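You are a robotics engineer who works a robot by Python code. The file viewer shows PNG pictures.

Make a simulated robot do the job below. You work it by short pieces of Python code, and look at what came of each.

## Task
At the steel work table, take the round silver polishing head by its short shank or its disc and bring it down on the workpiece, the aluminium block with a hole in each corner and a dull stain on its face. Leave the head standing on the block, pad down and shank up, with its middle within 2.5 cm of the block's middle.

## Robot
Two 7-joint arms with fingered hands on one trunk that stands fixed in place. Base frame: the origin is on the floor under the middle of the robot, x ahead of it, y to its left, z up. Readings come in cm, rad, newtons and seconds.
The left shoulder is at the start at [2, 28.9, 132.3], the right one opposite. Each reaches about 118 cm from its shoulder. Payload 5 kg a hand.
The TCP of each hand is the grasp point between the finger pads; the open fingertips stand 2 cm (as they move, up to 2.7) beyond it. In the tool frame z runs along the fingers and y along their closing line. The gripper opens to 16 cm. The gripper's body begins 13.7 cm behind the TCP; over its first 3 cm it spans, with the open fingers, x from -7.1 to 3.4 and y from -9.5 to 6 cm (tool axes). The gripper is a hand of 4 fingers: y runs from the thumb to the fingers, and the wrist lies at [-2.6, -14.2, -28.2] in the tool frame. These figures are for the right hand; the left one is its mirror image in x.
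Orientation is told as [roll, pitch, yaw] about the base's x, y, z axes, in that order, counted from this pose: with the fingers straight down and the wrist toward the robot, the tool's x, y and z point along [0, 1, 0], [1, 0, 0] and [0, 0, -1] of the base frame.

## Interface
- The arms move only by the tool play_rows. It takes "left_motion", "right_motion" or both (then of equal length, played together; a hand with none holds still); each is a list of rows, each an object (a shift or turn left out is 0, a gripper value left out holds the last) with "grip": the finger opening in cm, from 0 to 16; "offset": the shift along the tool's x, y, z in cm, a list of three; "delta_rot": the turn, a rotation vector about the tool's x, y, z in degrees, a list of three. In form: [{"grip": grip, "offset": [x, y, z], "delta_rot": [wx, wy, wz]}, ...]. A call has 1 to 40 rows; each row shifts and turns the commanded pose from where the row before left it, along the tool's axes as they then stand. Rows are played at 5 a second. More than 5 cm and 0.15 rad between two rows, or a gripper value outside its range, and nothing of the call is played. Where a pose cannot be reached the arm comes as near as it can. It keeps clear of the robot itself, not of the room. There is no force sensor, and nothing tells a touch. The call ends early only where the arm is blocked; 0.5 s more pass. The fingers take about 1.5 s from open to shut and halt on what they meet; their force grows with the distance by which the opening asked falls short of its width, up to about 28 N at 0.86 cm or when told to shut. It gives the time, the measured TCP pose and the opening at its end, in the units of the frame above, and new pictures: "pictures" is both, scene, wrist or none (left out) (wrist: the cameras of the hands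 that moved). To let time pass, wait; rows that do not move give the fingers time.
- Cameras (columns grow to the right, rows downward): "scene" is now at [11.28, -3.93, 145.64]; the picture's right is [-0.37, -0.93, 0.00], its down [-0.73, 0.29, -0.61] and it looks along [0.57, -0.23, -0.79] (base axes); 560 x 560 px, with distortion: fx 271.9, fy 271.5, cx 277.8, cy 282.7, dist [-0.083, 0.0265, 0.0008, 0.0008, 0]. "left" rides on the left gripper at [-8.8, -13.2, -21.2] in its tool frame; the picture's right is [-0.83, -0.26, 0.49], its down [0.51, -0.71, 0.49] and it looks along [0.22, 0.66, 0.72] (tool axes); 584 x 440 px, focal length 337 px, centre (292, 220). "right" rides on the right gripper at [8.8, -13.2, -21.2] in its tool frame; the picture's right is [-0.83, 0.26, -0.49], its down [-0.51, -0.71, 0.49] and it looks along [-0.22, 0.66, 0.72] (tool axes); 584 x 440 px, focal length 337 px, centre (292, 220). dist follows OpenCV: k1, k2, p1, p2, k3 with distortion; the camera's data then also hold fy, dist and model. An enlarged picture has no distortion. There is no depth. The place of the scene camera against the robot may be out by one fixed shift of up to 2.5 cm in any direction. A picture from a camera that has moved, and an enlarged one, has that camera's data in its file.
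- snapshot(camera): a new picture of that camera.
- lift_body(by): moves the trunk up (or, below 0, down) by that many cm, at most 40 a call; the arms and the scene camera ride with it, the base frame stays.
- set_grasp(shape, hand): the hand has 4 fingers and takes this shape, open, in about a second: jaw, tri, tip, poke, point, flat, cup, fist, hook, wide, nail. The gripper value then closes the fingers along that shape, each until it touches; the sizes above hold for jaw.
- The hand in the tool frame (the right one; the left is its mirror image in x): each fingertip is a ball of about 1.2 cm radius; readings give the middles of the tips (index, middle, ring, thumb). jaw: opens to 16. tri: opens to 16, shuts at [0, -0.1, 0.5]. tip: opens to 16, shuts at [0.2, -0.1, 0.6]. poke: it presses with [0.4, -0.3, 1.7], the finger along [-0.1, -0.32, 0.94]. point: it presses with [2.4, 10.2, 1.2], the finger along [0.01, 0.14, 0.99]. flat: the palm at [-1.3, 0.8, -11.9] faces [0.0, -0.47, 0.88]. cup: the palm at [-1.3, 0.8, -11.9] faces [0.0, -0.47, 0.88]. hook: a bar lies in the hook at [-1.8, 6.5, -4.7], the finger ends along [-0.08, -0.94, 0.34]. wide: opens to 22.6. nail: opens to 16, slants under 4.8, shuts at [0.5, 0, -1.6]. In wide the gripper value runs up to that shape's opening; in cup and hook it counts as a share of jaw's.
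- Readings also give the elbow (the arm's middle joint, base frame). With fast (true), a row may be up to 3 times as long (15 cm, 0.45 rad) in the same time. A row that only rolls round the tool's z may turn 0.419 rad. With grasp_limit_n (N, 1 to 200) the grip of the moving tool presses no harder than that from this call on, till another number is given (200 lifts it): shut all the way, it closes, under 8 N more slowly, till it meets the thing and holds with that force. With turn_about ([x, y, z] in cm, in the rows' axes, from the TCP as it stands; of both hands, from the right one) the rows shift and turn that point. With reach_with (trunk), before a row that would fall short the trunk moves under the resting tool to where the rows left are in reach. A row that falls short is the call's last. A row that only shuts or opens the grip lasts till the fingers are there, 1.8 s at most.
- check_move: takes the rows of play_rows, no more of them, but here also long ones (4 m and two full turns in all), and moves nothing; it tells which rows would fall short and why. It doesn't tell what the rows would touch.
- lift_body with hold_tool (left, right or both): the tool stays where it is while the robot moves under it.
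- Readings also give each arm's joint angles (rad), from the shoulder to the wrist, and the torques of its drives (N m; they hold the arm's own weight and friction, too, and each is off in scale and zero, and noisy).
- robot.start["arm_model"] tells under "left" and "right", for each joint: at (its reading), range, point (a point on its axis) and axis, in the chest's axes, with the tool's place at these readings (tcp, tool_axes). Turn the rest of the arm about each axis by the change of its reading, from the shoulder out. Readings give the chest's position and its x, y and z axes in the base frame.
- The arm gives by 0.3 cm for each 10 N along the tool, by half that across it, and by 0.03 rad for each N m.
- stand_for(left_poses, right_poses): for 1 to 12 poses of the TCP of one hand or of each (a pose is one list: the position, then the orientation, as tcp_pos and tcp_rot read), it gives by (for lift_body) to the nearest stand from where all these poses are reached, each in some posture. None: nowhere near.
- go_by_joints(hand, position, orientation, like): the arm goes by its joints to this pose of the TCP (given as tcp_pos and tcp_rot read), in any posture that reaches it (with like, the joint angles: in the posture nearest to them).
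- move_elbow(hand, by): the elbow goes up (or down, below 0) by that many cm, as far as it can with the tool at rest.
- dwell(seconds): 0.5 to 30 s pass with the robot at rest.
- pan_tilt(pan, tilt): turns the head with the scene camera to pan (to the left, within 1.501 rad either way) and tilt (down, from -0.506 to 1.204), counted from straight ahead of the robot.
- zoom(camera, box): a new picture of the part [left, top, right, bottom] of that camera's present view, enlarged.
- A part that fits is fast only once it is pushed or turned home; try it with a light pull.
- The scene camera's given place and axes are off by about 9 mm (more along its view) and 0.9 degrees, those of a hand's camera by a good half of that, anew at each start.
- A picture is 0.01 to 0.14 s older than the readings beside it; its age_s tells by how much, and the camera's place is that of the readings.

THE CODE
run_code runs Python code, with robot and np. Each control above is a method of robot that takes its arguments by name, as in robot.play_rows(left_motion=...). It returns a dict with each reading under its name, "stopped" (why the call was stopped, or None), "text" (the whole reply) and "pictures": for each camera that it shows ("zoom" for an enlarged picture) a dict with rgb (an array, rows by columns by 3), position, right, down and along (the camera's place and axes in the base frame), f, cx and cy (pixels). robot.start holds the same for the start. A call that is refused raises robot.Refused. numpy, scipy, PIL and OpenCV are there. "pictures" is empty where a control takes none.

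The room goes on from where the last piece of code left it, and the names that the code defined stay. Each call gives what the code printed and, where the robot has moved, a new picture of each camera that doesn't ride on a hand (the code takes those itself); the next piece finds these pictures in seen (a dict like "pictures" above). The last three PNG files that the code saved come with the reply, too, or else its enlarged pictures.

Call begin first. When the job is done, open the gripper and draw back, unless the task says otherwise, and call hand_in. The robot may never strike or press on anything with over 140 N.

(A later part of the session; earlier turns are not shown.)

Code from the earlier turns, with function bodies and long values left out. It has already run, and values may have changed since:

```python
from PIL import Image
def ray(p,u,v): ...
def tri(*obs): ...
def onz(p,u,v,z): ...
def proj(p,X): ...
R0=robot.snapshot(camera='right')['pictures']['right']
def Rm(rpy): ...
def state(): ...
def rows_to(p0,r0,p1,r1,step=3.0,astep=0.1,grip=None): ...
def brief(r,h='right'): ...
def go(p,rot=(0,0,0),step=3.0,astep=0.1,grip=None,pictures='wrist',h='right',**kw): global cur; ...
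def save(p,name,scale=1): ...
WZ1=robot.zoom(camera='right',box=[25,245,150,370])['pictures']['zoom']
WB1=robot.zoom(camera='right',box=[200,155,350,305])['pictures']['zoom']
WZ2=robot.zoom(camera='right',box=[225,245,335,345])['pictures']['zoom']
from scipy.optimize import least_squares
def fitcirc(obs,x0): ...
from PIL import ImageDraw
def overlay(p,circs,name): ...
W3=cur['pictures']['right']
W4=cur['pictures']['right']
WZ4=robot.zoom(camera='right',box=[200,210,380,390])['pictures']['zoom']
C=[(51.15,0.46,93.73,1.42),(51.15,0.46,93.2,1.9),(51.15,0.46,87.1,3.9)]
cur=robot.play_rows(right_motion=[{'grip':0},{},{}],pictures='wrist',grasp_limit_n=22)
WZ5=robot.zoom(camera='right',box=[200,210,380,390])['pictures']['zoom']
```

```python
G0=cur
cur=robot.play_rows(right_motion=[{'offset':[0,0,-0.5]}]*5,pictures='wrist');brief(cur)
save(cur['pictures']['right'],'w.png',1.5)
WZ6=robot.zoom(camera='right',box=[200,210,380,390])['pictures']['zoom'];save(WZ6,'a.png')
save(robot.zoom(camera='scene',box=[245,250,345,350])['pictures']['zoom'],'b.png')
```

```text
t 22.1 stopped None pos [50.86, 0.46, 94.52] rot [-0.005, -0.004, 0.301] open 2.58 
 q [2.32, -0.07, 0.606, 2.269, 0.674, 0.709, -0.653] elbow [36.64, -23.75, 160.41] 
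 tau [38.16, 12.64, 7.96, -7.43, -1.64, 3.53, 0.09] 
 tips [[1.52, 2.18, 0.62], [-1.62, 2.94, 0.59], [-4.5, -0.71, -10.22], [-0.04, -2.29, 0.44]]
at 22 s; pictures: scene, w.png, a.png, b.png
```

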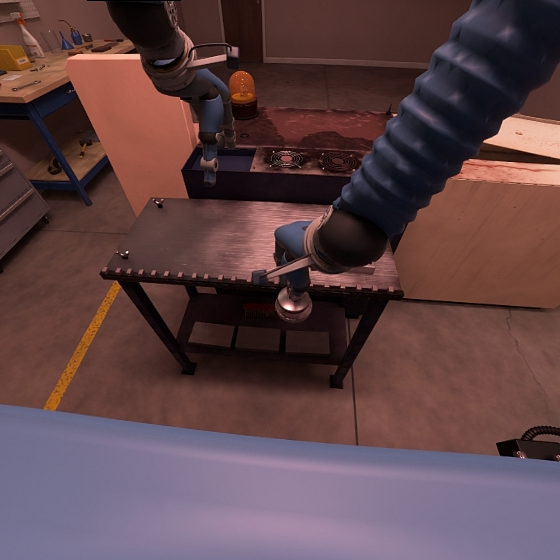

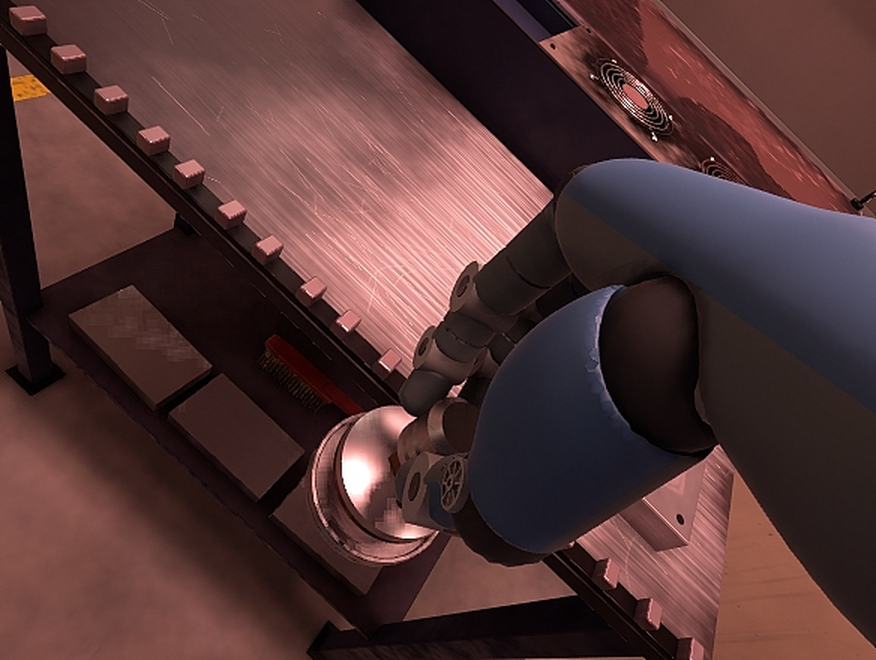

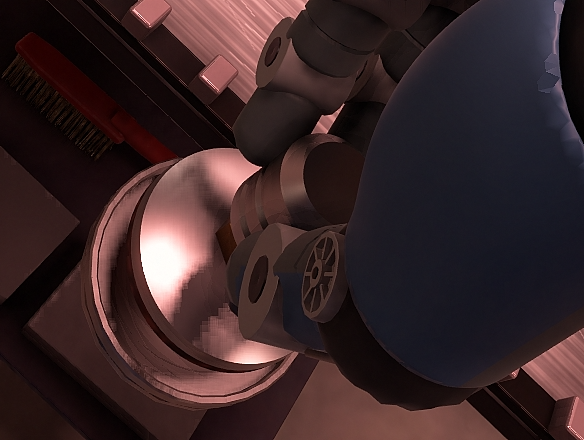

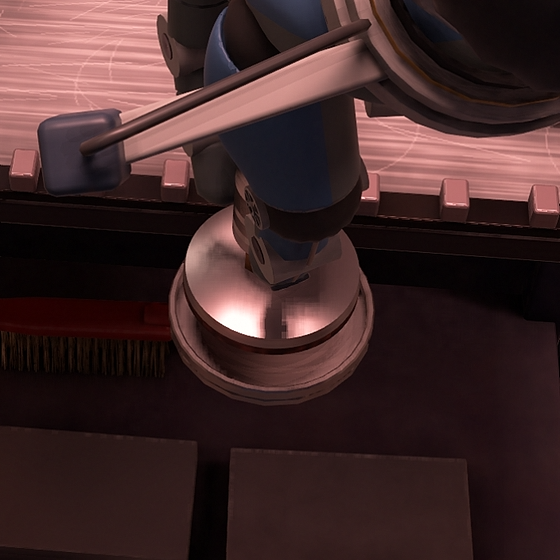

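```python
go([50.9,0.45,103],[0,0,0.3],step=1.2,pictures='none')
go([62,-4,103],[0,0,0.3],step=1.5)
save(cur['pictures']['right'],'w.png',1.5)
WZ7=robot.zoom(camera='right',box=[200,210,380,390])['pictures']['zoom'];save(WZ7,'a.png')
P7=cur
s=robot.snapshot(camera='scene')['pictures']['scene']
u,v=proj(s,np.array(cur['right_tcp_pos'])-[0,0,4]);print(u,v)
SZ7=robot.zoom(camera='scene',box=[int(u-45),int(v-45),int(u+45),int(v+45)])['pictures']['zoom'];save(SZ7,'b.png')
```

```text
t 24.2 stopped None pos [50.89, 0.44, 103.1] rot [0.0, 0.003, 0.301] open 2.58 
 q [2.564, -0.063, 0.62, 2.293, 0.866, 0.508, -0.763] elbow [28.6, -23.99, 167.97] 
 tau [34.73, 14.32, 6.23, -11.47, -1.41, 3.1, -0.2] 
 tips [[1.52, 2.18, 0.62], [-1.62, 2.94, 0.59], [-4.5, -0.71, -10.22], [-0.04, -2.29, 0.44]]
t 26.3 stopped None pos [62.08, -3.95, 103.04] rot [0.004, 0.0, 0.294] open 2.58 
 q [2.492, -0.021, 0.44, 2.079, 0.838, 0.323, -0.902] elbow [31.64, -26.5, 166.43] 
 tau [40.59, 12.24, 5.75, -13.42, -0.97, 2.69, 0.09] 
 tips [[1.52, 2.18, 0.62], [-1.62, 2.94, 0.59], [-4.5, -0.71, -10.22], [-0.04, -2.29, 0.44]]
318.4001769659312 241.9034709101374
at 26 s; pictures: scene, w.png, a.png, b.png
```

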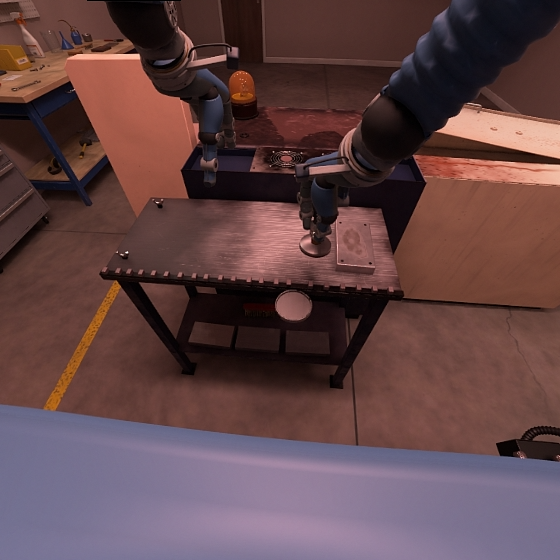

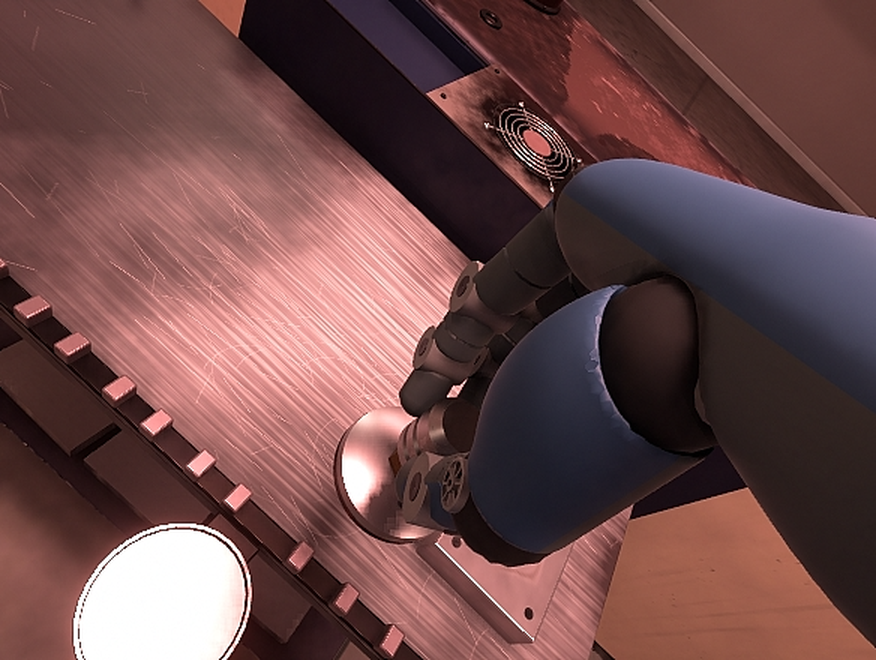

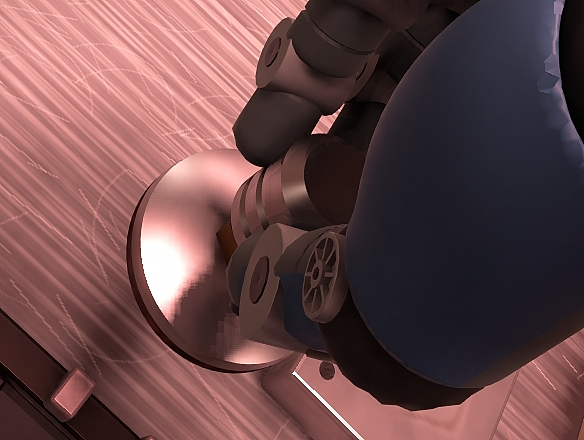

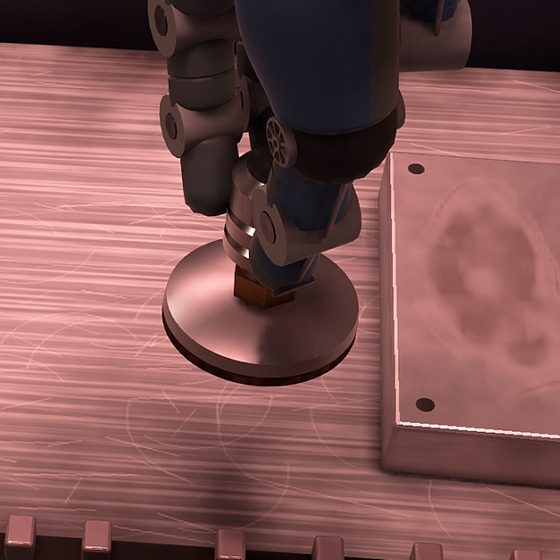

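```python
W7=cur['pictures']['right']
print('NL',tri((WZ7,327,371),(WB1,217,278)))
print('NR',tri((W7,529/1.5,613/1.5),(WB1,354,359)))
print('NL corner',tri((WZ7,293,373),(WB1,183,286)))
print('NR',tri((W7,529/1.5,613/1.5),(WB1,354,359),(W4,662/1.5,527/1.5)))
print('FL',tri((R0,30,117),(WB1,322,61)))
zb=88.2
H=np.array([onz(WB1,322,61,zb),onz(R0,94,154,zb),onz(WB1,217,278,zb),onz(WB1,354,359,zb)]);print(H,H.mean(0))
tcp=np.array(cur['right_tcp_pos'])
def fitfix(obs,x0,r):
    def res(x):
        out=[]
        for p,pts in obs:
            for u,v in pts:
                o,d=ray(p,u,v);X=o+d*(x[2]-o[2])/d[2]
                out.append(np.hypot(X[0]-x[0],X[1]-x[1])-r)
        return out
    s=least_squares(res,x0);return s.x.round(2),np.abs(s.fun).max().round(2)
d=fitfix([(WZ7,[(141,240),(215,149),(160,183),(150,285),(190,341),(255,364),(285,358)])],tcp-[0,0,5],3.89);print(d,d[0]-tcp)
ds=fitfix([(SZ7,[(164,300),(357,305),(260,364),(200,346),(320,350),(200,249)])],tcp-[0,0,5],3.89);print(ds,ds[0]-tcp)
x,y,z=d[0]
overlay(WZ7,[(x,y,z,3.89),(x,y,z-1.2,3.8)],'a.png')
x,y,z=ds[0]
overlay(SZ7,[(x,y,z,3.89),(x,y,z-1.2,3.8)],'b.png')
```

```text
NL (array([ 65.55, -12.26,  89.06]), [0.03, 0.03])
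NR (array([ 65.61, -20.17,  88.7 ]), [0.04, 0.04])
NL corner (array([ 64.51, -11.04,  88.68]), [0.03, 0.03])
NR (array([ 65.98, -20.59,  87.92]), [0.08, 0.17, 0.19])
FL (array([ 83.07, -12.87,  88.2 ]), [0.0, 0.0])
[[ 83.07 -12.87  88.2 ]
 [ 82.98 -20.86  88.2 ]
 [ 66.1  -12.41  88.2 ]
 [ 65.9  -20.34  88.2 ]] [ 74.5125 -16.62    88.2   ]
(array([62.17, -4.2 , 97.89]), np.float64(0.03)) [ 0.09 -0.25 -5.15]
(array([63.44, -3.38, 97.3 ]), np.float64(0.13)) [ 1.36  0.57 -5.74]
at 26 s; pictures: a.png, b.png
```

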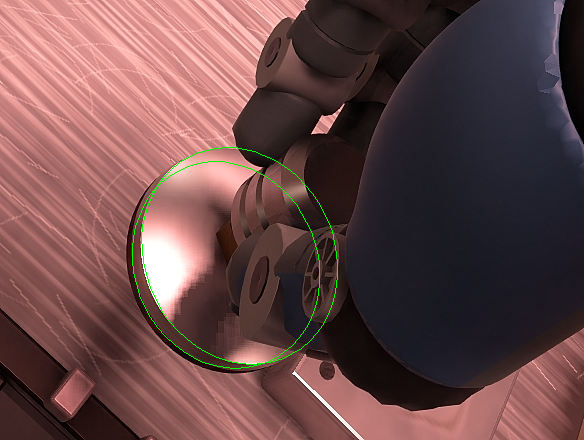

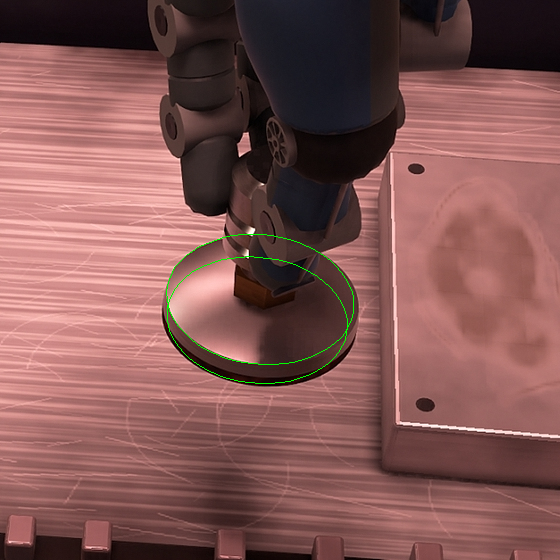

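```python
go([74.3,-16.3,103],[0,0,0.3],step=1.5,pictures='none')
go([74.3,-16.3,97.5],[0,0,0.3],step=1.0)
W8=cur['pictures']['right'];save(W8,'w.png',1.5)
WZ8=robot.zoom(camera='right',box=[160,210,400,430])['pictures']['zoom'];save(WZ8,'a.png')
SZ8=robot.zoom(camera='scene',box=[310,195,400,285])['pictures']['zoom'];save(SZ8,'b.png')
```

```text
t 29.7 stopped None pos [74.41, -16.39, 102.94] rot [-0.003, 0.002, 0.3] open 0.01 
 q [2.402, 0.068, 0.192, 1.806, 0.731, 0.038, -1.002] elbow [34.57, -31.36, 163.11] 
 tau [45.9, 2.52, 4.61, -13.6, -0.19, 2.13, -0.06] 
 tips [[1.64, 0.67, 0.59], [-1.62, 0.87, 0.44], [-4.5, -0.71, -10.22], [-0.07, -0.54, 0.4]]
t 31.4 stopped None pos [74.29, -16.37, 97.3] rot [0.002, -0.005, 0.3] open 0.01 
 q [2.283, 0.152, 0.269, 1.801, 0.654, 0.164, -1.016] elbow [38.0, -34.88, 158.99] 
 tau [46.42, 3.85, 8.19, -12.27, -0.59, 2.16, -0.1] 
 tips [[1.64, 0.67, 0.59], [-1.62, 0.87, 0.44], [-4.46, -0.65, -10.37], [-0.07, -0.54, 0.4]]
at 31 s; pictures: scene, w.png, a.png, b.png
```

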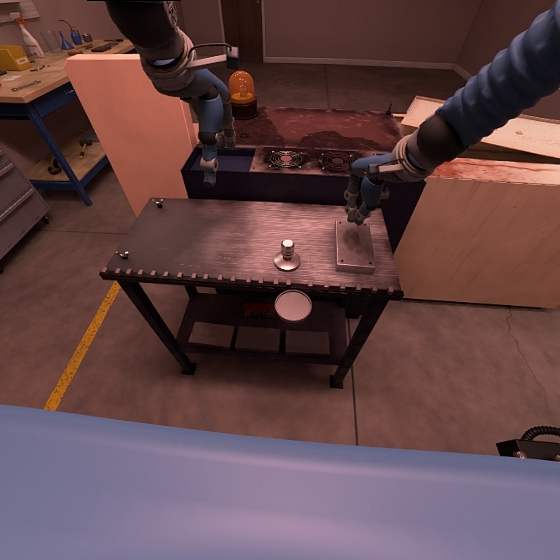

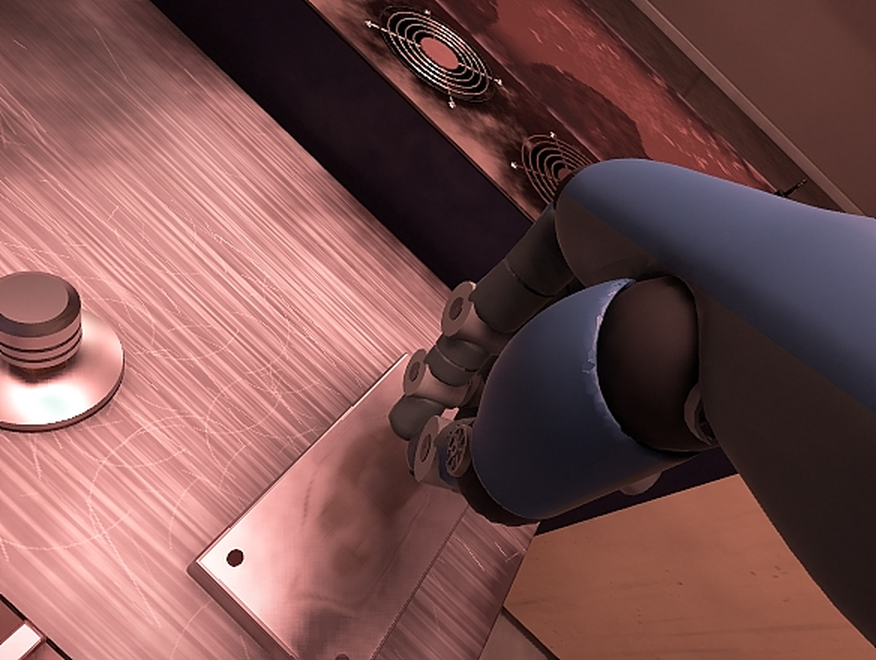

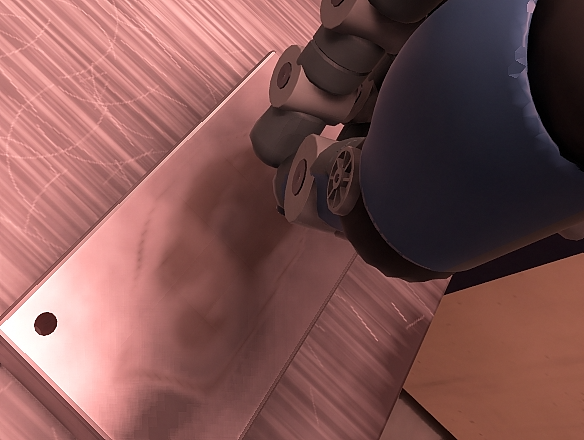

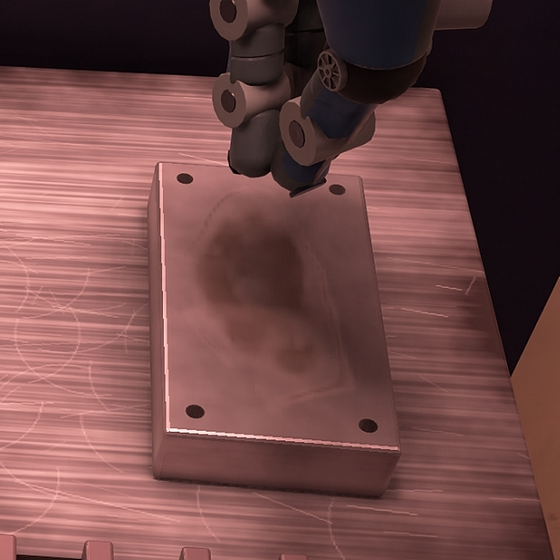

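```python
WH1=robot.zoom(camera='right',box=[0,165,130,300])['pictures']['zoom'];save(WH1,'a.png')
go([72,-10,104],[0,0,0.3],step=2,grip=8,pictures='wrist')
W9=cur['pictures']['right'];save(W9,'w.png',1.5)
SZ9=robot.zoom(camera='scene',box=[255,220,325,290])['pictures']['zoom'];save(SZ9,'b.png')
```

```text
t 33.2 stopped None pos [71.9, -9.85, 104.02] rot [-0.002, 0.001, 0.3] open 7.84 
 q [2.449, -0.052, 0.241, 1.848, 0.782, 0.063, -0.916] elbow [33.31, -25.48, 164.49] 
 tau [45.15, 8.97, 1.68, -14.87, -0.28, 2.19, -0.17] 
 tips [[1.51, 5.23, 0.7], [-1.42, 5.18, 0.59], [-4.45, -1.09, -8.67], [-0.02, -5.38, 0.41]]
at 33 s; pictures: scene, a.png, w.png, b.png
```

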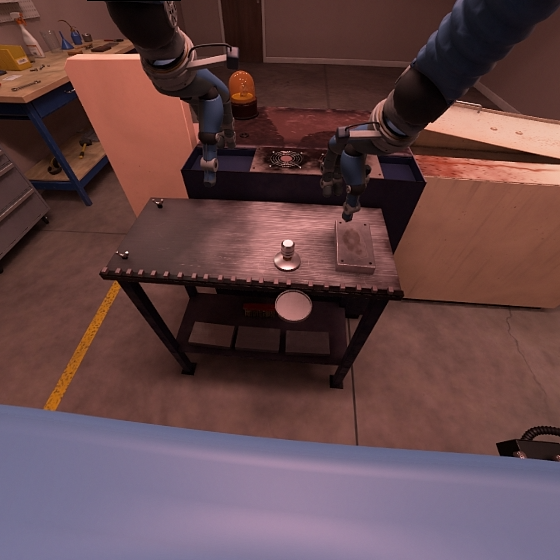

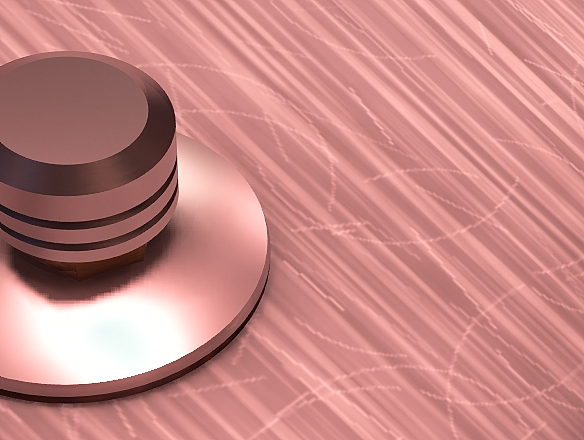

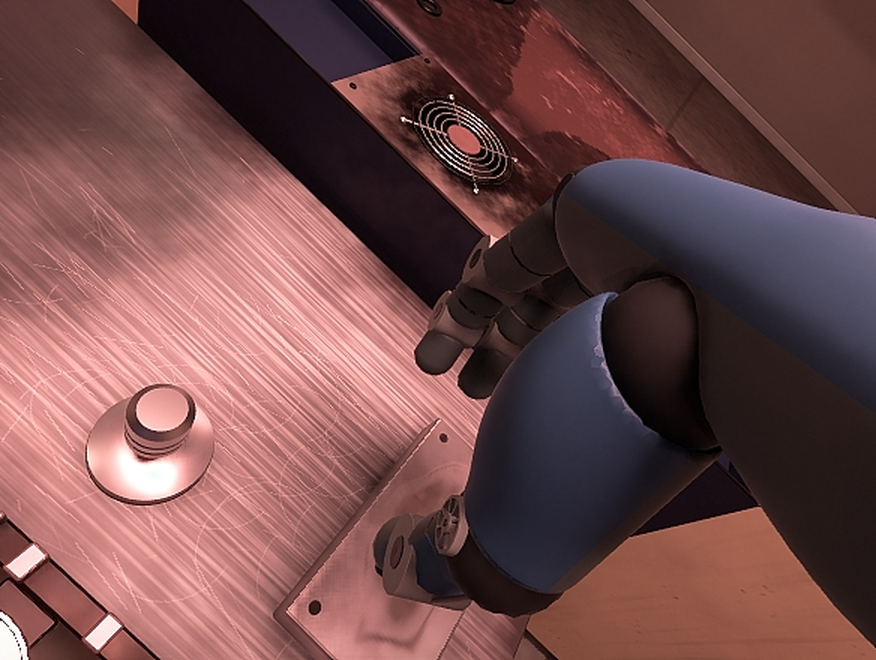

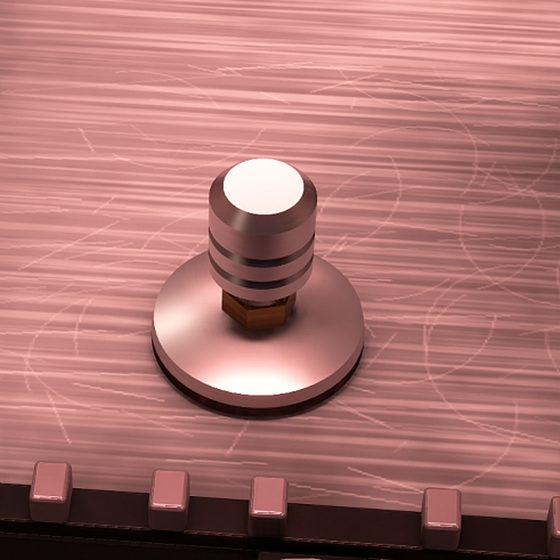

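```python
WH2=robot.zoom(camera='right',box=[40,245,160,345])['pictures']['zoom'];save(WH2,'a.png')
print(tri((WH1,72,110),(W9,164/1.5,408/1.5)))
go([62,1,101],[0,0,0.3],step=2)
W10=cur['pictures']['right'];save(W10,'w.png',1.5)
u,v=proj(W10,[66,3.5,88]);print(u,v)
WH3=robot.zoom(camera='right',box=[int(u-70),int(v-55),int(u+70),int(v+55)])['pictures']['zoom'];save(WH3,'b.png')
```

```text
(array([67.21,  2.98, 92.44]), [0.05, 0.05])
t 35.9 stopped None pos [61.95, 0.97, 101.22] rot [-0.002, -0.001, 0.3] open 7.84 
 q [2.463, -0.138, 0.471, 2.019, 0.873, 0.325, -0.845] elbow [32.17, -21.21, 164.84] 
 tau [38.65, 13.17, 4.05, -12.88, -0.95, 2.48, -0.04] 
 tips [[1.51, 5.23, 0.7], [-1.42, 5.18, 0.59], [-4.45, -1.09, -8.67], [-0.02, -5.38, 0.41]]
240.4975529459955 290.4474840415263
at 36 s; pictures: scene, a.png, w.png, b.png
```

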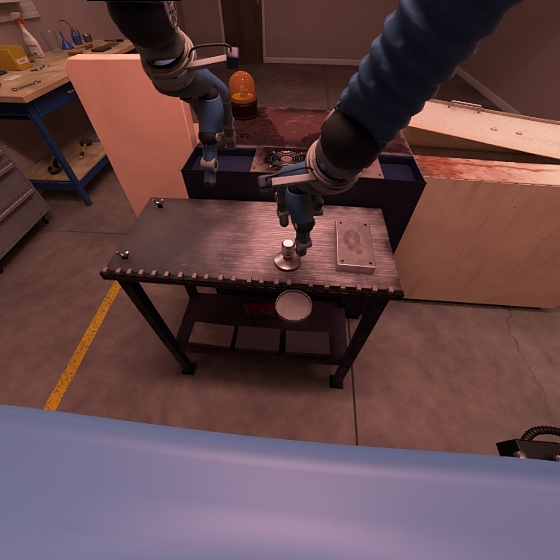

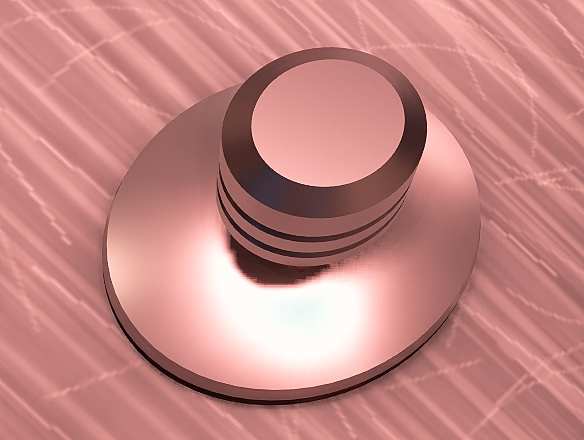

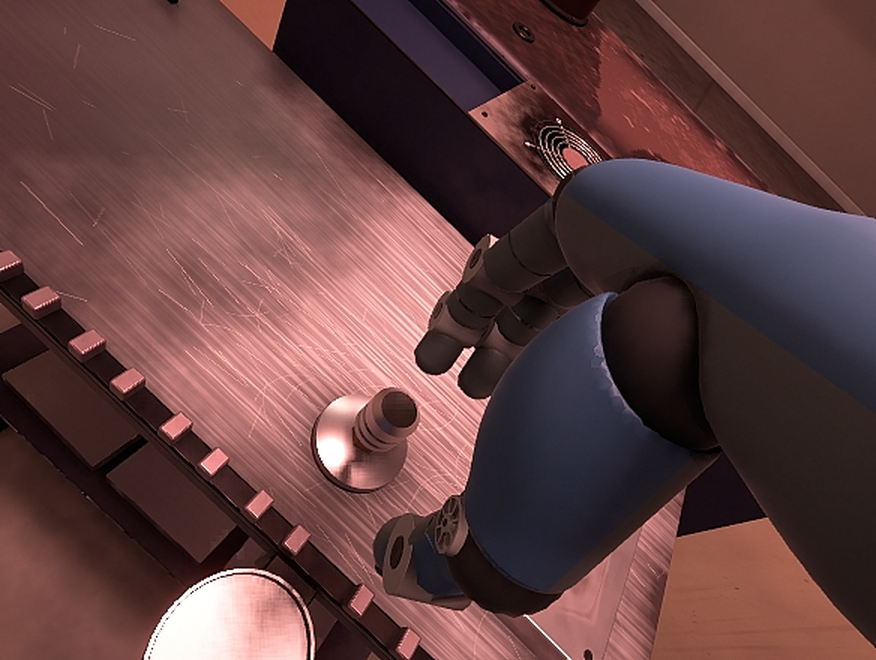

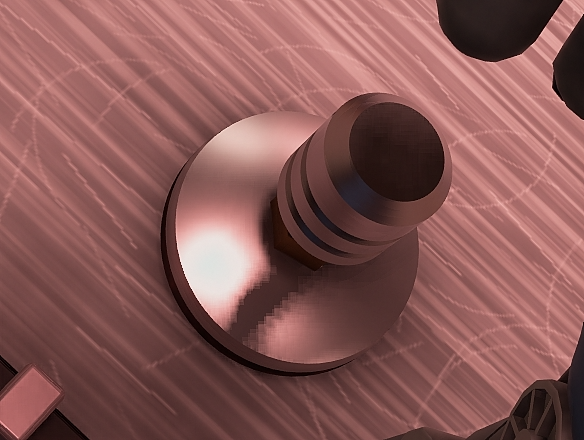

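```python
print('top',tri((WH1,72,110),(WH2,328,122),(WH3,397,151)))
print('top flat',fitcirc([(WH2,[(251,130),(405,115),(333,59),(323,186)]),(WH3,[(350,148),(444,155),(392,102),(402,201)])],[67,3,92.4,1.3]))
print('chamfer',fitcirc([(WH2,[(221,145),(427,120),(335,47),(315,217)]),(WH3,[(325,155),(452,165),(395,225),(382,93)])],[67,3,92,1.9]))
print('disc',fitcirc([(WH2,[(107,250),(480,220),(280,390),(180,113),(420,335)]),(WH3,[(175,220),(270,111),(310,364),(418,255),(215,320)])],[67,3,86,3.9]))
c=(67.1,3.0)
C=[(*c,92.4,1.42),(*c,91.85,1.88),(*c,88.3,1.88),(*c,85.7,3.9),(*c,84.3,3.85)]
overlay(WH2,C,'a.png');overlay(WH3,C,'b.png')
# fingertips of first grasp in its picture
T=Rm(P7['right_tcp_rot']);p=np.array(P7['right_tcp_pos'])
im=Image.fromarray(WZ7['rgb']);d=ImageDraw.Draw(im)
for t in P7['right_fingertips']:
    X=p+T@np.array(t);u,v=proj(WZ7,X);rr=1.2*WZ7['f']/((X-WZ7['position'])@WZ7['along'])
    d.ellipse([u-rr,v-rr,u+rr,v+rr],outline=(0,255,0))
im.save('c.png')
```

```text
top (array([67.15,  2.98, 92.43]), [0.01, 0.02, 0.03])
top flat (array([67.19,  2.97, 92.4 ,  1.4 ]), np.float64(0.04))
chamfer (array([67.18,  2.98, 91.92,  1.89]), np.float64(0.05))
disc (array([67.21,  3.03, 85.79,  3.91]), np.float64(0.05))
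at 36 s; pictures: a.png, b.png, c.png
```

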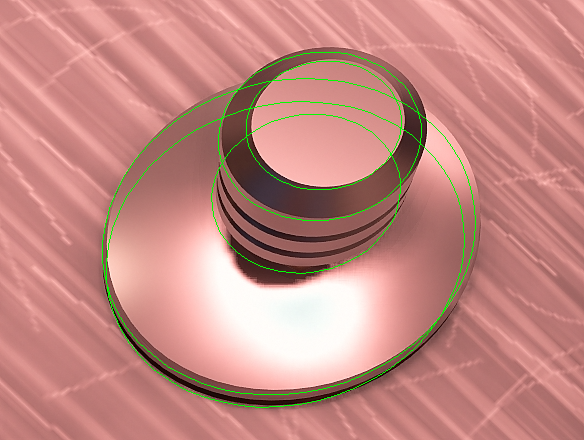

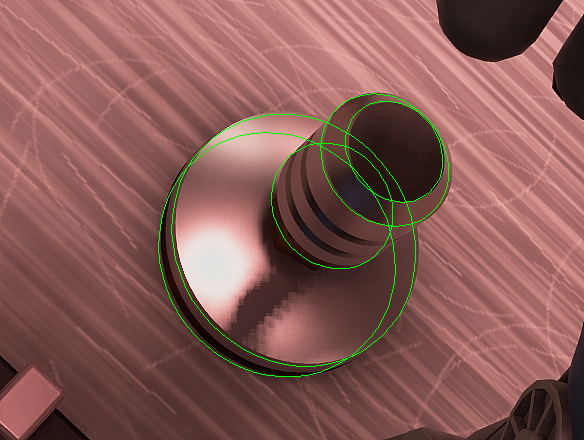

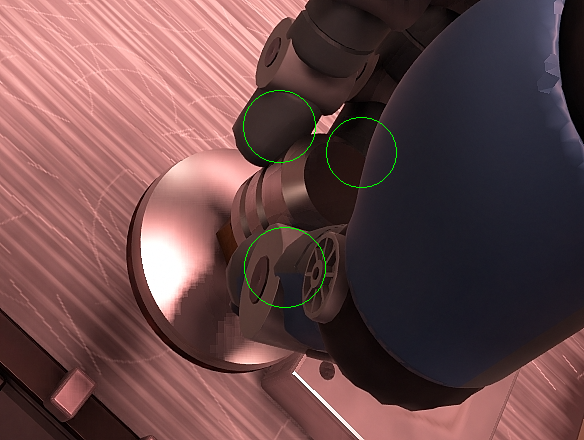

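```python
go([67.15,2.68,97],[0,0,0.3],step=1.5,pictures='none')
go([67.15,2.68,92],[0,0,0.3],step=1.2,pictures='none')
go([67.15,2.68,88.9],[0,0,0.3],step=0.8,pictures='wrist')
save(robot.zoom(camera='right',box=[200,210,380,390])['pictures']['zoom'],'a.png')
cur=robot.play_rows(right_motion=[{'grip':5.0},{'grip':4.0},{}],pictures='none',grasp_limit_n=5);brief(cur)
cur=robot.play_rows(right_motion=[{'grip':3.2},{},{}],pictures='none');brief(cur)
save(robot.zoom(camera='right',box=[200,210,380,390])['pictures']['zoom'],'b.png')
save(robot.zoom(camera='scene',box=[255,220,325,290])['pictures']['zoom'],'c.png')
```

```text
t 37.5 stopped None pos [67.07, 2.69, 97.01] rot [0.005, 0.003, 0.302] open 7.84 
 q [2.334, -0.188, 0.424, 1.848, 0.888, 0.281, -0.88] elbow [35.68, -19.27, 159.88] 
 tau [42.77, 14.42, 3.36, -12.59, -0.79, 2.34, -0.03] 
 tips [[1.51, 5.23, 0.7], [-1.42, 5.18, 0.59], [-4.45, -1.09, -8.67], [-0.02, -5.38, 0.41]]
t 39.0 stopped None pos [67.16, 2.83, 91.84] rot [0.004, 0.0, 0.302] open 7.84 
 q [2.208, -0.155, 0.445, 1.819, 0.789, 0.375, -0.845] elbow [38.97, -20.31, 155.97] 
 tau [43.97, 11.8, 6.51, -10.75, -0.98, 2.64, -0.12] 
 tips [[1.51, 5.23, 0.7], [-1.42, 5.18, 0.59], [-4.45, -1.09, -8.67], [-0.02, -5.38, 0.41]]
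t 40.4 stopped None pos [67.22, 2.52, 89.07] rot [-0.004, 0.002, 0.303] open 7.84 
 q [2.136, -0.14, 0.454, 1.798, 0.754, 0.426, -0.853] elbow [41.0, -21.01, 153.48] 
 tau [43.94, 12.05, 7.55, -10.05, -1.2, 2.58, 0.09] 
 tips [[1.51, 5.23, 0.7], [-1.42, 5.18, 0.59], [-4.45, -1.09, -8.67], [-0.02, -5.38, 0.41]]
t 42.6 stopped None pos [67.29, 2.52, 88.98] rot [-0.004, 0.002, 0.303] open 4.03 
 q [2.136, -0.14, 0.454, 1.799, 0.752, 0.428, -0.853] elbow [41.0, -21.01, 153.48] 
 tau [43.62, 11.23, 7.44, -10.54, -1.15, 2.55, 0.33] 
 tips [[1.48, 3.24, 0.71], [-1.55, 3.23, 0.62], [-4.51, -1.07, -8.82], [0.04, -3.31, 0.42]]
t 43.9 stopped None pos [67.33, 2.54, 89.0] rot [-0.004, 0.002, 0.303] open 3.47 
 q [2.136, -0.14, 0.454, 1.799, 0.754, 0.428, -0.853] elbow [41.0, -21.01, 153.48] 
 tau [44.65, 10.21, 6.13, -8.72, -1.25, 2.45, -0.16] 
 tips [[1.5, 2.88, 0.57], [-1.54, 2.88, 0.43], [-4.57, -0.94, -9.74], [-0.04, -2.76, 0.37]]
at 44 s; pictures: scene, a.png, b.png, c.png
```

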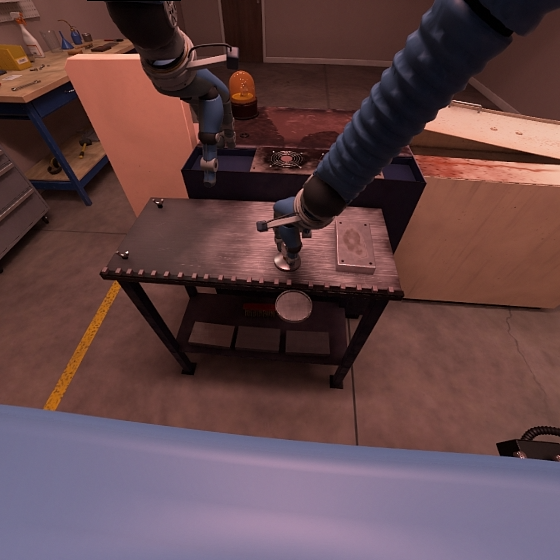

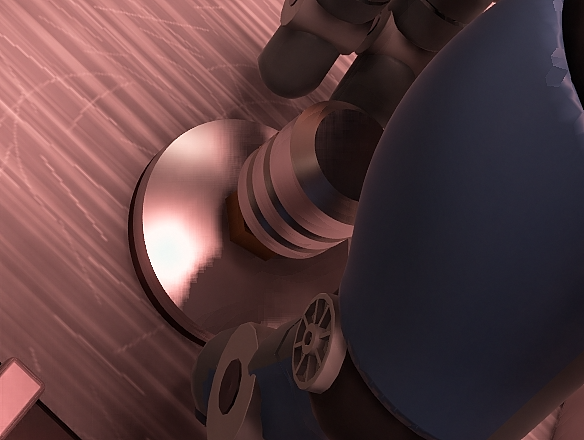

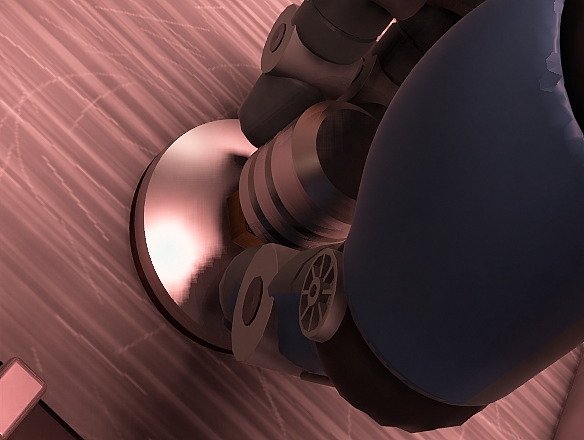

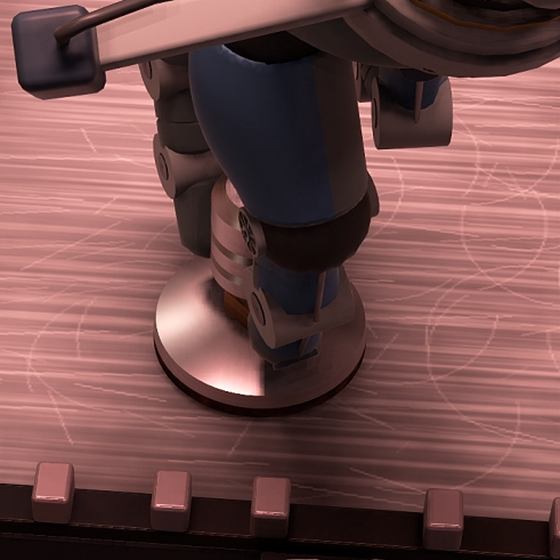

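```python
cur=robot.play_rows(right_motion=[{'grip':2.6},{},{},{}],pictures='none',grasp_limit_n=15);brief(cur)
A0=robot.zoom(camera='right',box=[200,210,380,390])['pictures']['zoom'];save(A0,'a.png')
cur=robot.play_rows(right_motion=[{'offset':[0,0,-0.25]}]*4,pictures='none');brief(cur)
A1=robot.zoom(camera='right',box=[200,210,380,390])['pictures']['zoom'];save(A1,'b.png')
cur=robot.dwell(seconds=8);brief(cur)
A2=robot.zoom(camera='right',box=[200,210,380,390])['pictures']['zoom'];save(A2,'c.png')
```

```text
t 44.9 stopped None pos [67.3, 2.53, 89.02] rot [-0.005, 0.003, 0.3] open 3.03 
 q [2.136, -0.14, 0.454, 1.798, 0.756, 0.424, -0.853] elbow [41.12, -21.12, 153.34] 
 tau [43.81, 11.68, 5.41, -9.84, -0.93, 2.37, -0.1] 
 tips [[1.52, 2.84, 0.7], [-1.47, 2.76, 0.6], [-4.5, -0.68, -10.3], [0.03, -2.78, 0.37]]
t 46.3 stopped None pos [67.21, 2.45, 89.99] rot [-0.004, 0.003, 0.303] open 2.85 
 q [2.161, -0.143, 0.452, 1.81, 0.768, 0.414, -0.855] elbow [40.55, -20.92, 154.61] 
 tau [47.66, 10.85, 7.38, -11.42, -1.06, 2.8, 0.06] 
 tips [[1.62, 2.65, 0.74], [-1.57, 2.54, 0.58], [-4.5, -0.68, -10.3], [0.03, -2.78, 0.37]]
t 54.3 stopped None pos [67.21, 2.46, 89.99] rot [-0.004, 0.003, 0.303] open 2.91 
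 q [2.162, -0.145, 0.452, 1.81, 0.77, 0.412, -0.855] elbow [40.55, -20.92, 154.61] 
 tau [46.11, 11.36, 7.57, -10.31, -1.22, 2.75, 0.09] 
 tips [[1.62, 2.61, 0.58], [-1.57, 2.54, 0.58], [-4.5, -0.68, -10.3], [0.03, -2.78, 0.37]]
at 54 s; pictures: scene, a.png, b.png, c.png
```

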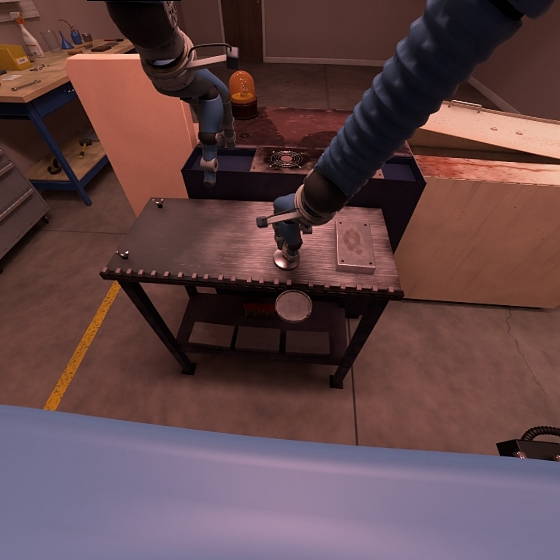

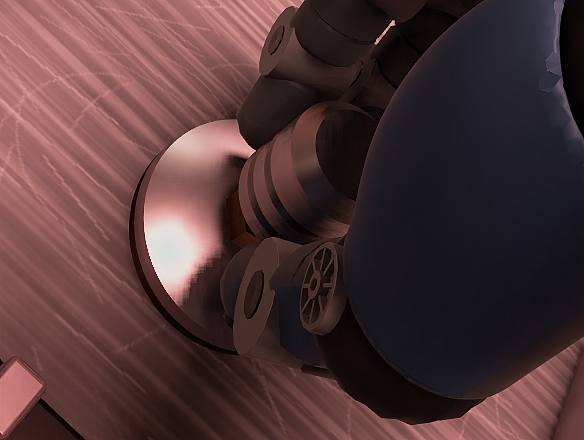

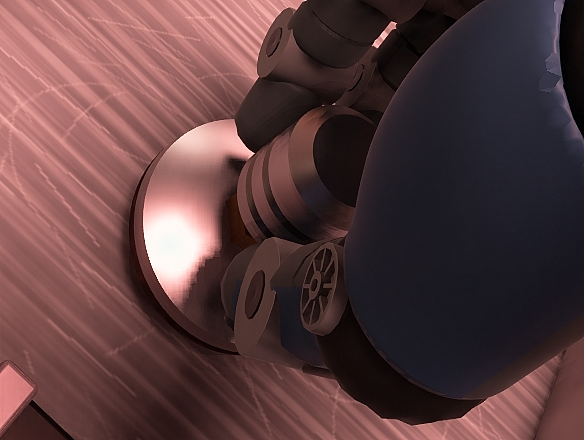

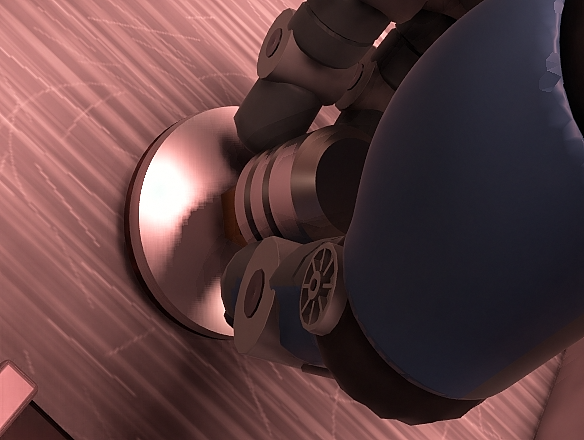

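```python
save(robot.zoom(camera='scene',box=[255,220,325,290])['pictures']['zoom'],'a.png')
cur=robot.dwell(seconds=4);brief(cur)
A3=robot.zoom(camera='right',box=[200,210,380,390])['pictures']['zoom'];save(A3,'b.png')
L=robot.snapshot(camera='left')['pictures']['left'];save(L,'c.png',1.5)
def fittilt(obs,x0,r):
    def res(x):
        n=np.array([x[3],x[4],1]);n/=np.linalg.norm(n);out=[]
        for p,pts in obs:
            for u,v in pts:
                o,d=ray(p,u,v);X=o+d*((x[:3]-o)@n)/(d@n)
                out.append(np.linalg.norm(X-x[:3])-r)
        return out
    s=least_squares(res,x0);return s.x.round(3),np.abs(s.fun).max().round(2)
```

```text
t 58.3 stopped None pos [67.21, 2.46, 89.99] rot [-0.004, 0.003, 0.303] open 2.91 
 q [2.162, -0.145, 0.452, 1.81, 0.77, 0.412, -0.855] elbow [40.55, -20.92, 154.61] 
 tau [47.04, 12.27, 7.54, -11.58, -1.12, 2.91, 0.12] 
 tips [[1.62, 2.61, 0.58], [-1.57, 2.54, 0.58], [-4.5, -0.68, -10.3], [0.03, -2.78, 0.37]]
at 58 s; pictures: scene, a.png, b.png, c.png
```

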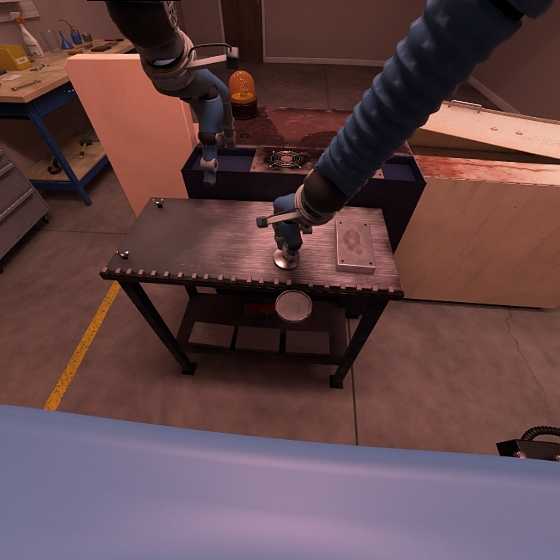

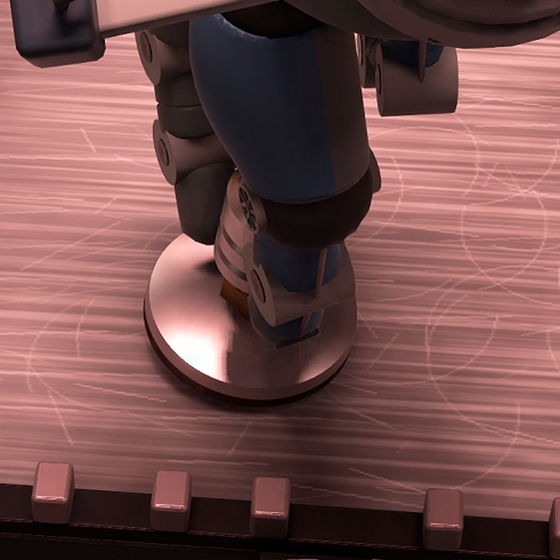

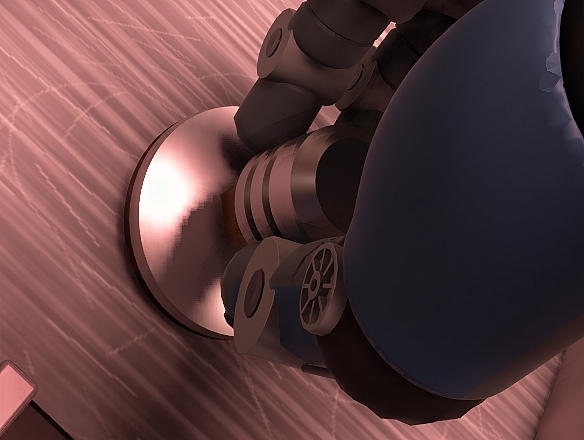

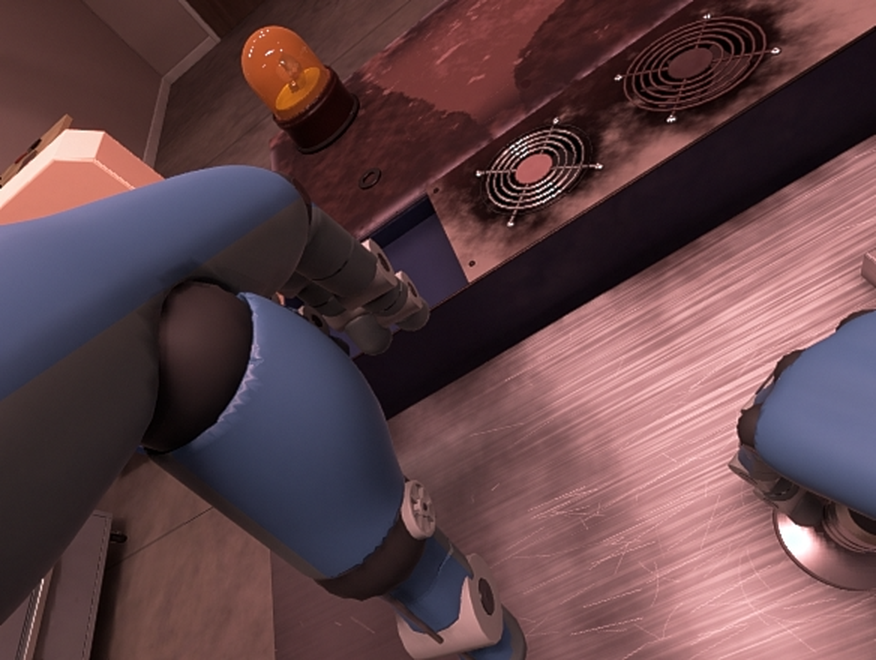

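```python
cur=robot.play_rows(right_motion=[{'offset':[0,0,-0.25]}]*4,pictures='none');brief(cur)
A4=robot.zoom(camera='right',box=[200,210,380,390])['pictures']['zoom'];save(A4,'a.png')
cur=robot.dwell(seconds=6);brief(cur)
A5=robot.zoom(camera='right',box=[200,210,380,390])['pictures']['zoom'];save(A5,'b.png')
S5=robot.zoom(camera='scene',box=[255,220,325,290])['pictures']['zoom'];save(S5,'c.png')
```

```text
t 59.7 stopped None pos [67.21, 2.63, 90.99] rot [-0.004, 0.003, 0.303] open 2.91 
 q [2.185, -0.15, 0.449, 1.815, 0.784, 0.398, -0.859] elbow [40.05, -21.0, 155.12] 
 tau [47.65, 11.04, 7.31, -11.74, -0.97, 3.04, 0.21] 
 tips [[1.62, 2.61, 0.58], [-1.57, 2.54, 0.58], [-4.5, -0.68, -10.3], [0.03, -2.78, 0.37]]
t 65.7 stopped None pos [67.22, 2.63, 91.0] rot [-0.004, 0.003, 0.303] open 2.91 
 q [2.185, -0.15, 0.449, 1.815, 0.785, 0.396, -0.859] elbow [39.65, -20.75, 155.16] 
 tau [47.32, 12.27, 6.4, -11.57, -1.19, 2.82, 0.03] 
 tips [[1.62, 2.61, 0.58], [-1.57, 2.54, 0.58], [-4.5, -0.68, -10.3], [0.03, -2.78, 0.37]]
at 66 s; pictures: scene, a.png, b.png, c.png
```

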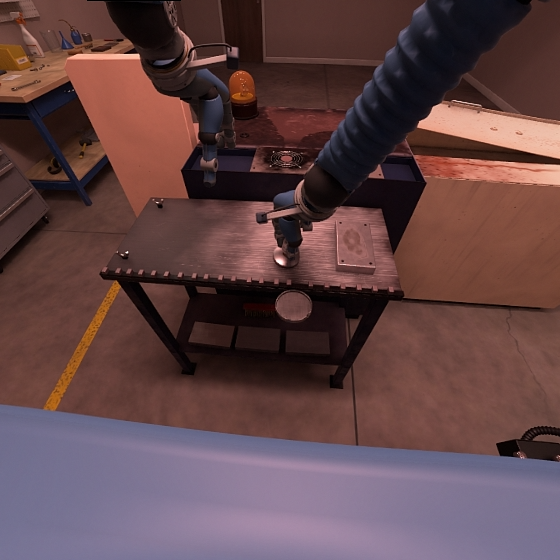

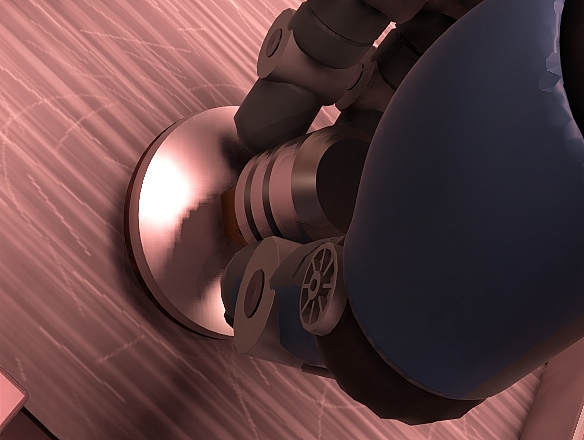

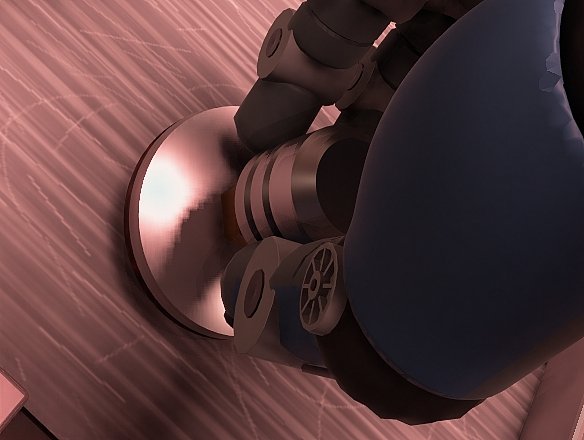

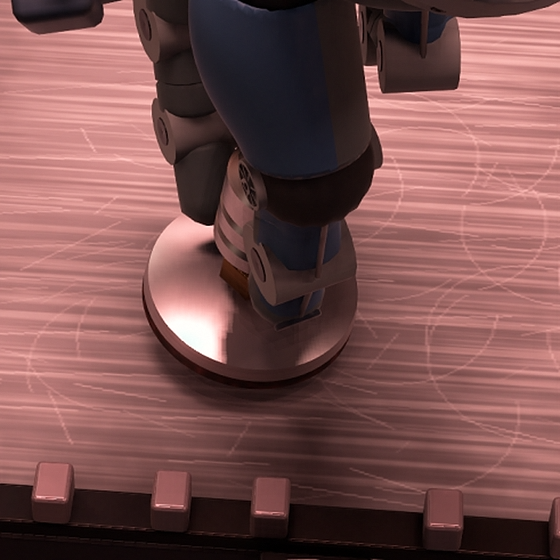

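```python
save(A5,'a.png',2)
def fithead(obs,x0):
    def res(x):
        n=np.array([x[3],x[4],1]);n/=np.linalg.norm(n);out=[]
        for p,h,r,pts in obs:
            c=x[:3]+h*n
            for u,v in pts:
                o,d=ray(p,u,v);X=o+d*((c-o)@n)/(d@n)
                out.append(np.linalg.norm(X-c)-r)
        return out
    s=least_squares(res,x0);return s.x.round(3),np.abs(s.fun).max().round(2)
def ovhead(p,x,name,scale=1):
    n=np.array([x[3],x[4],1]);n/=np.linalg.norm(n);a=np.cross(n,[0,1,0]);a/=np.linalg.norm(a);b=np.cross(n,a)
    im=Image.fromarray(p['rgb']).convert('RGB');im=im.resize((im.width*scale,im.height*scale),Image.LANCZOS);d=ImageDraw.Draw(im)
    for h,r in [(0,3.9),(-1.45,3.85),(6.61,1.4),(6.13,1.89),(2.7,1.89)]:
        d.line([tuple(scale*proj(p,x[:3]+h*n+r*(np.cos(t)*a+np.sin(t)*b))) for t in np.linspace(0,2*np.pi,60)],fill=(0,255,0))
    im.save(name)
x,e=fithead([(A5,0,3.9,[(139,220),(150,160),(180,121),(232,106),(150,270),(180,312),(225,335)]),(A5,6.61,1.4,[(315,178),(345,139),(335,221)]),(A5,6.13,1.89,[(293,180),(335,125)])],np.array([67.5,3,88,0,0]))
print(x,e);ovhead(A5,x,'b.png',2)
```

```text
[67.466  3.249 87.286 -0.104 -0.164] 0.07
at 66 s; pictures: a.png, b.png
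```

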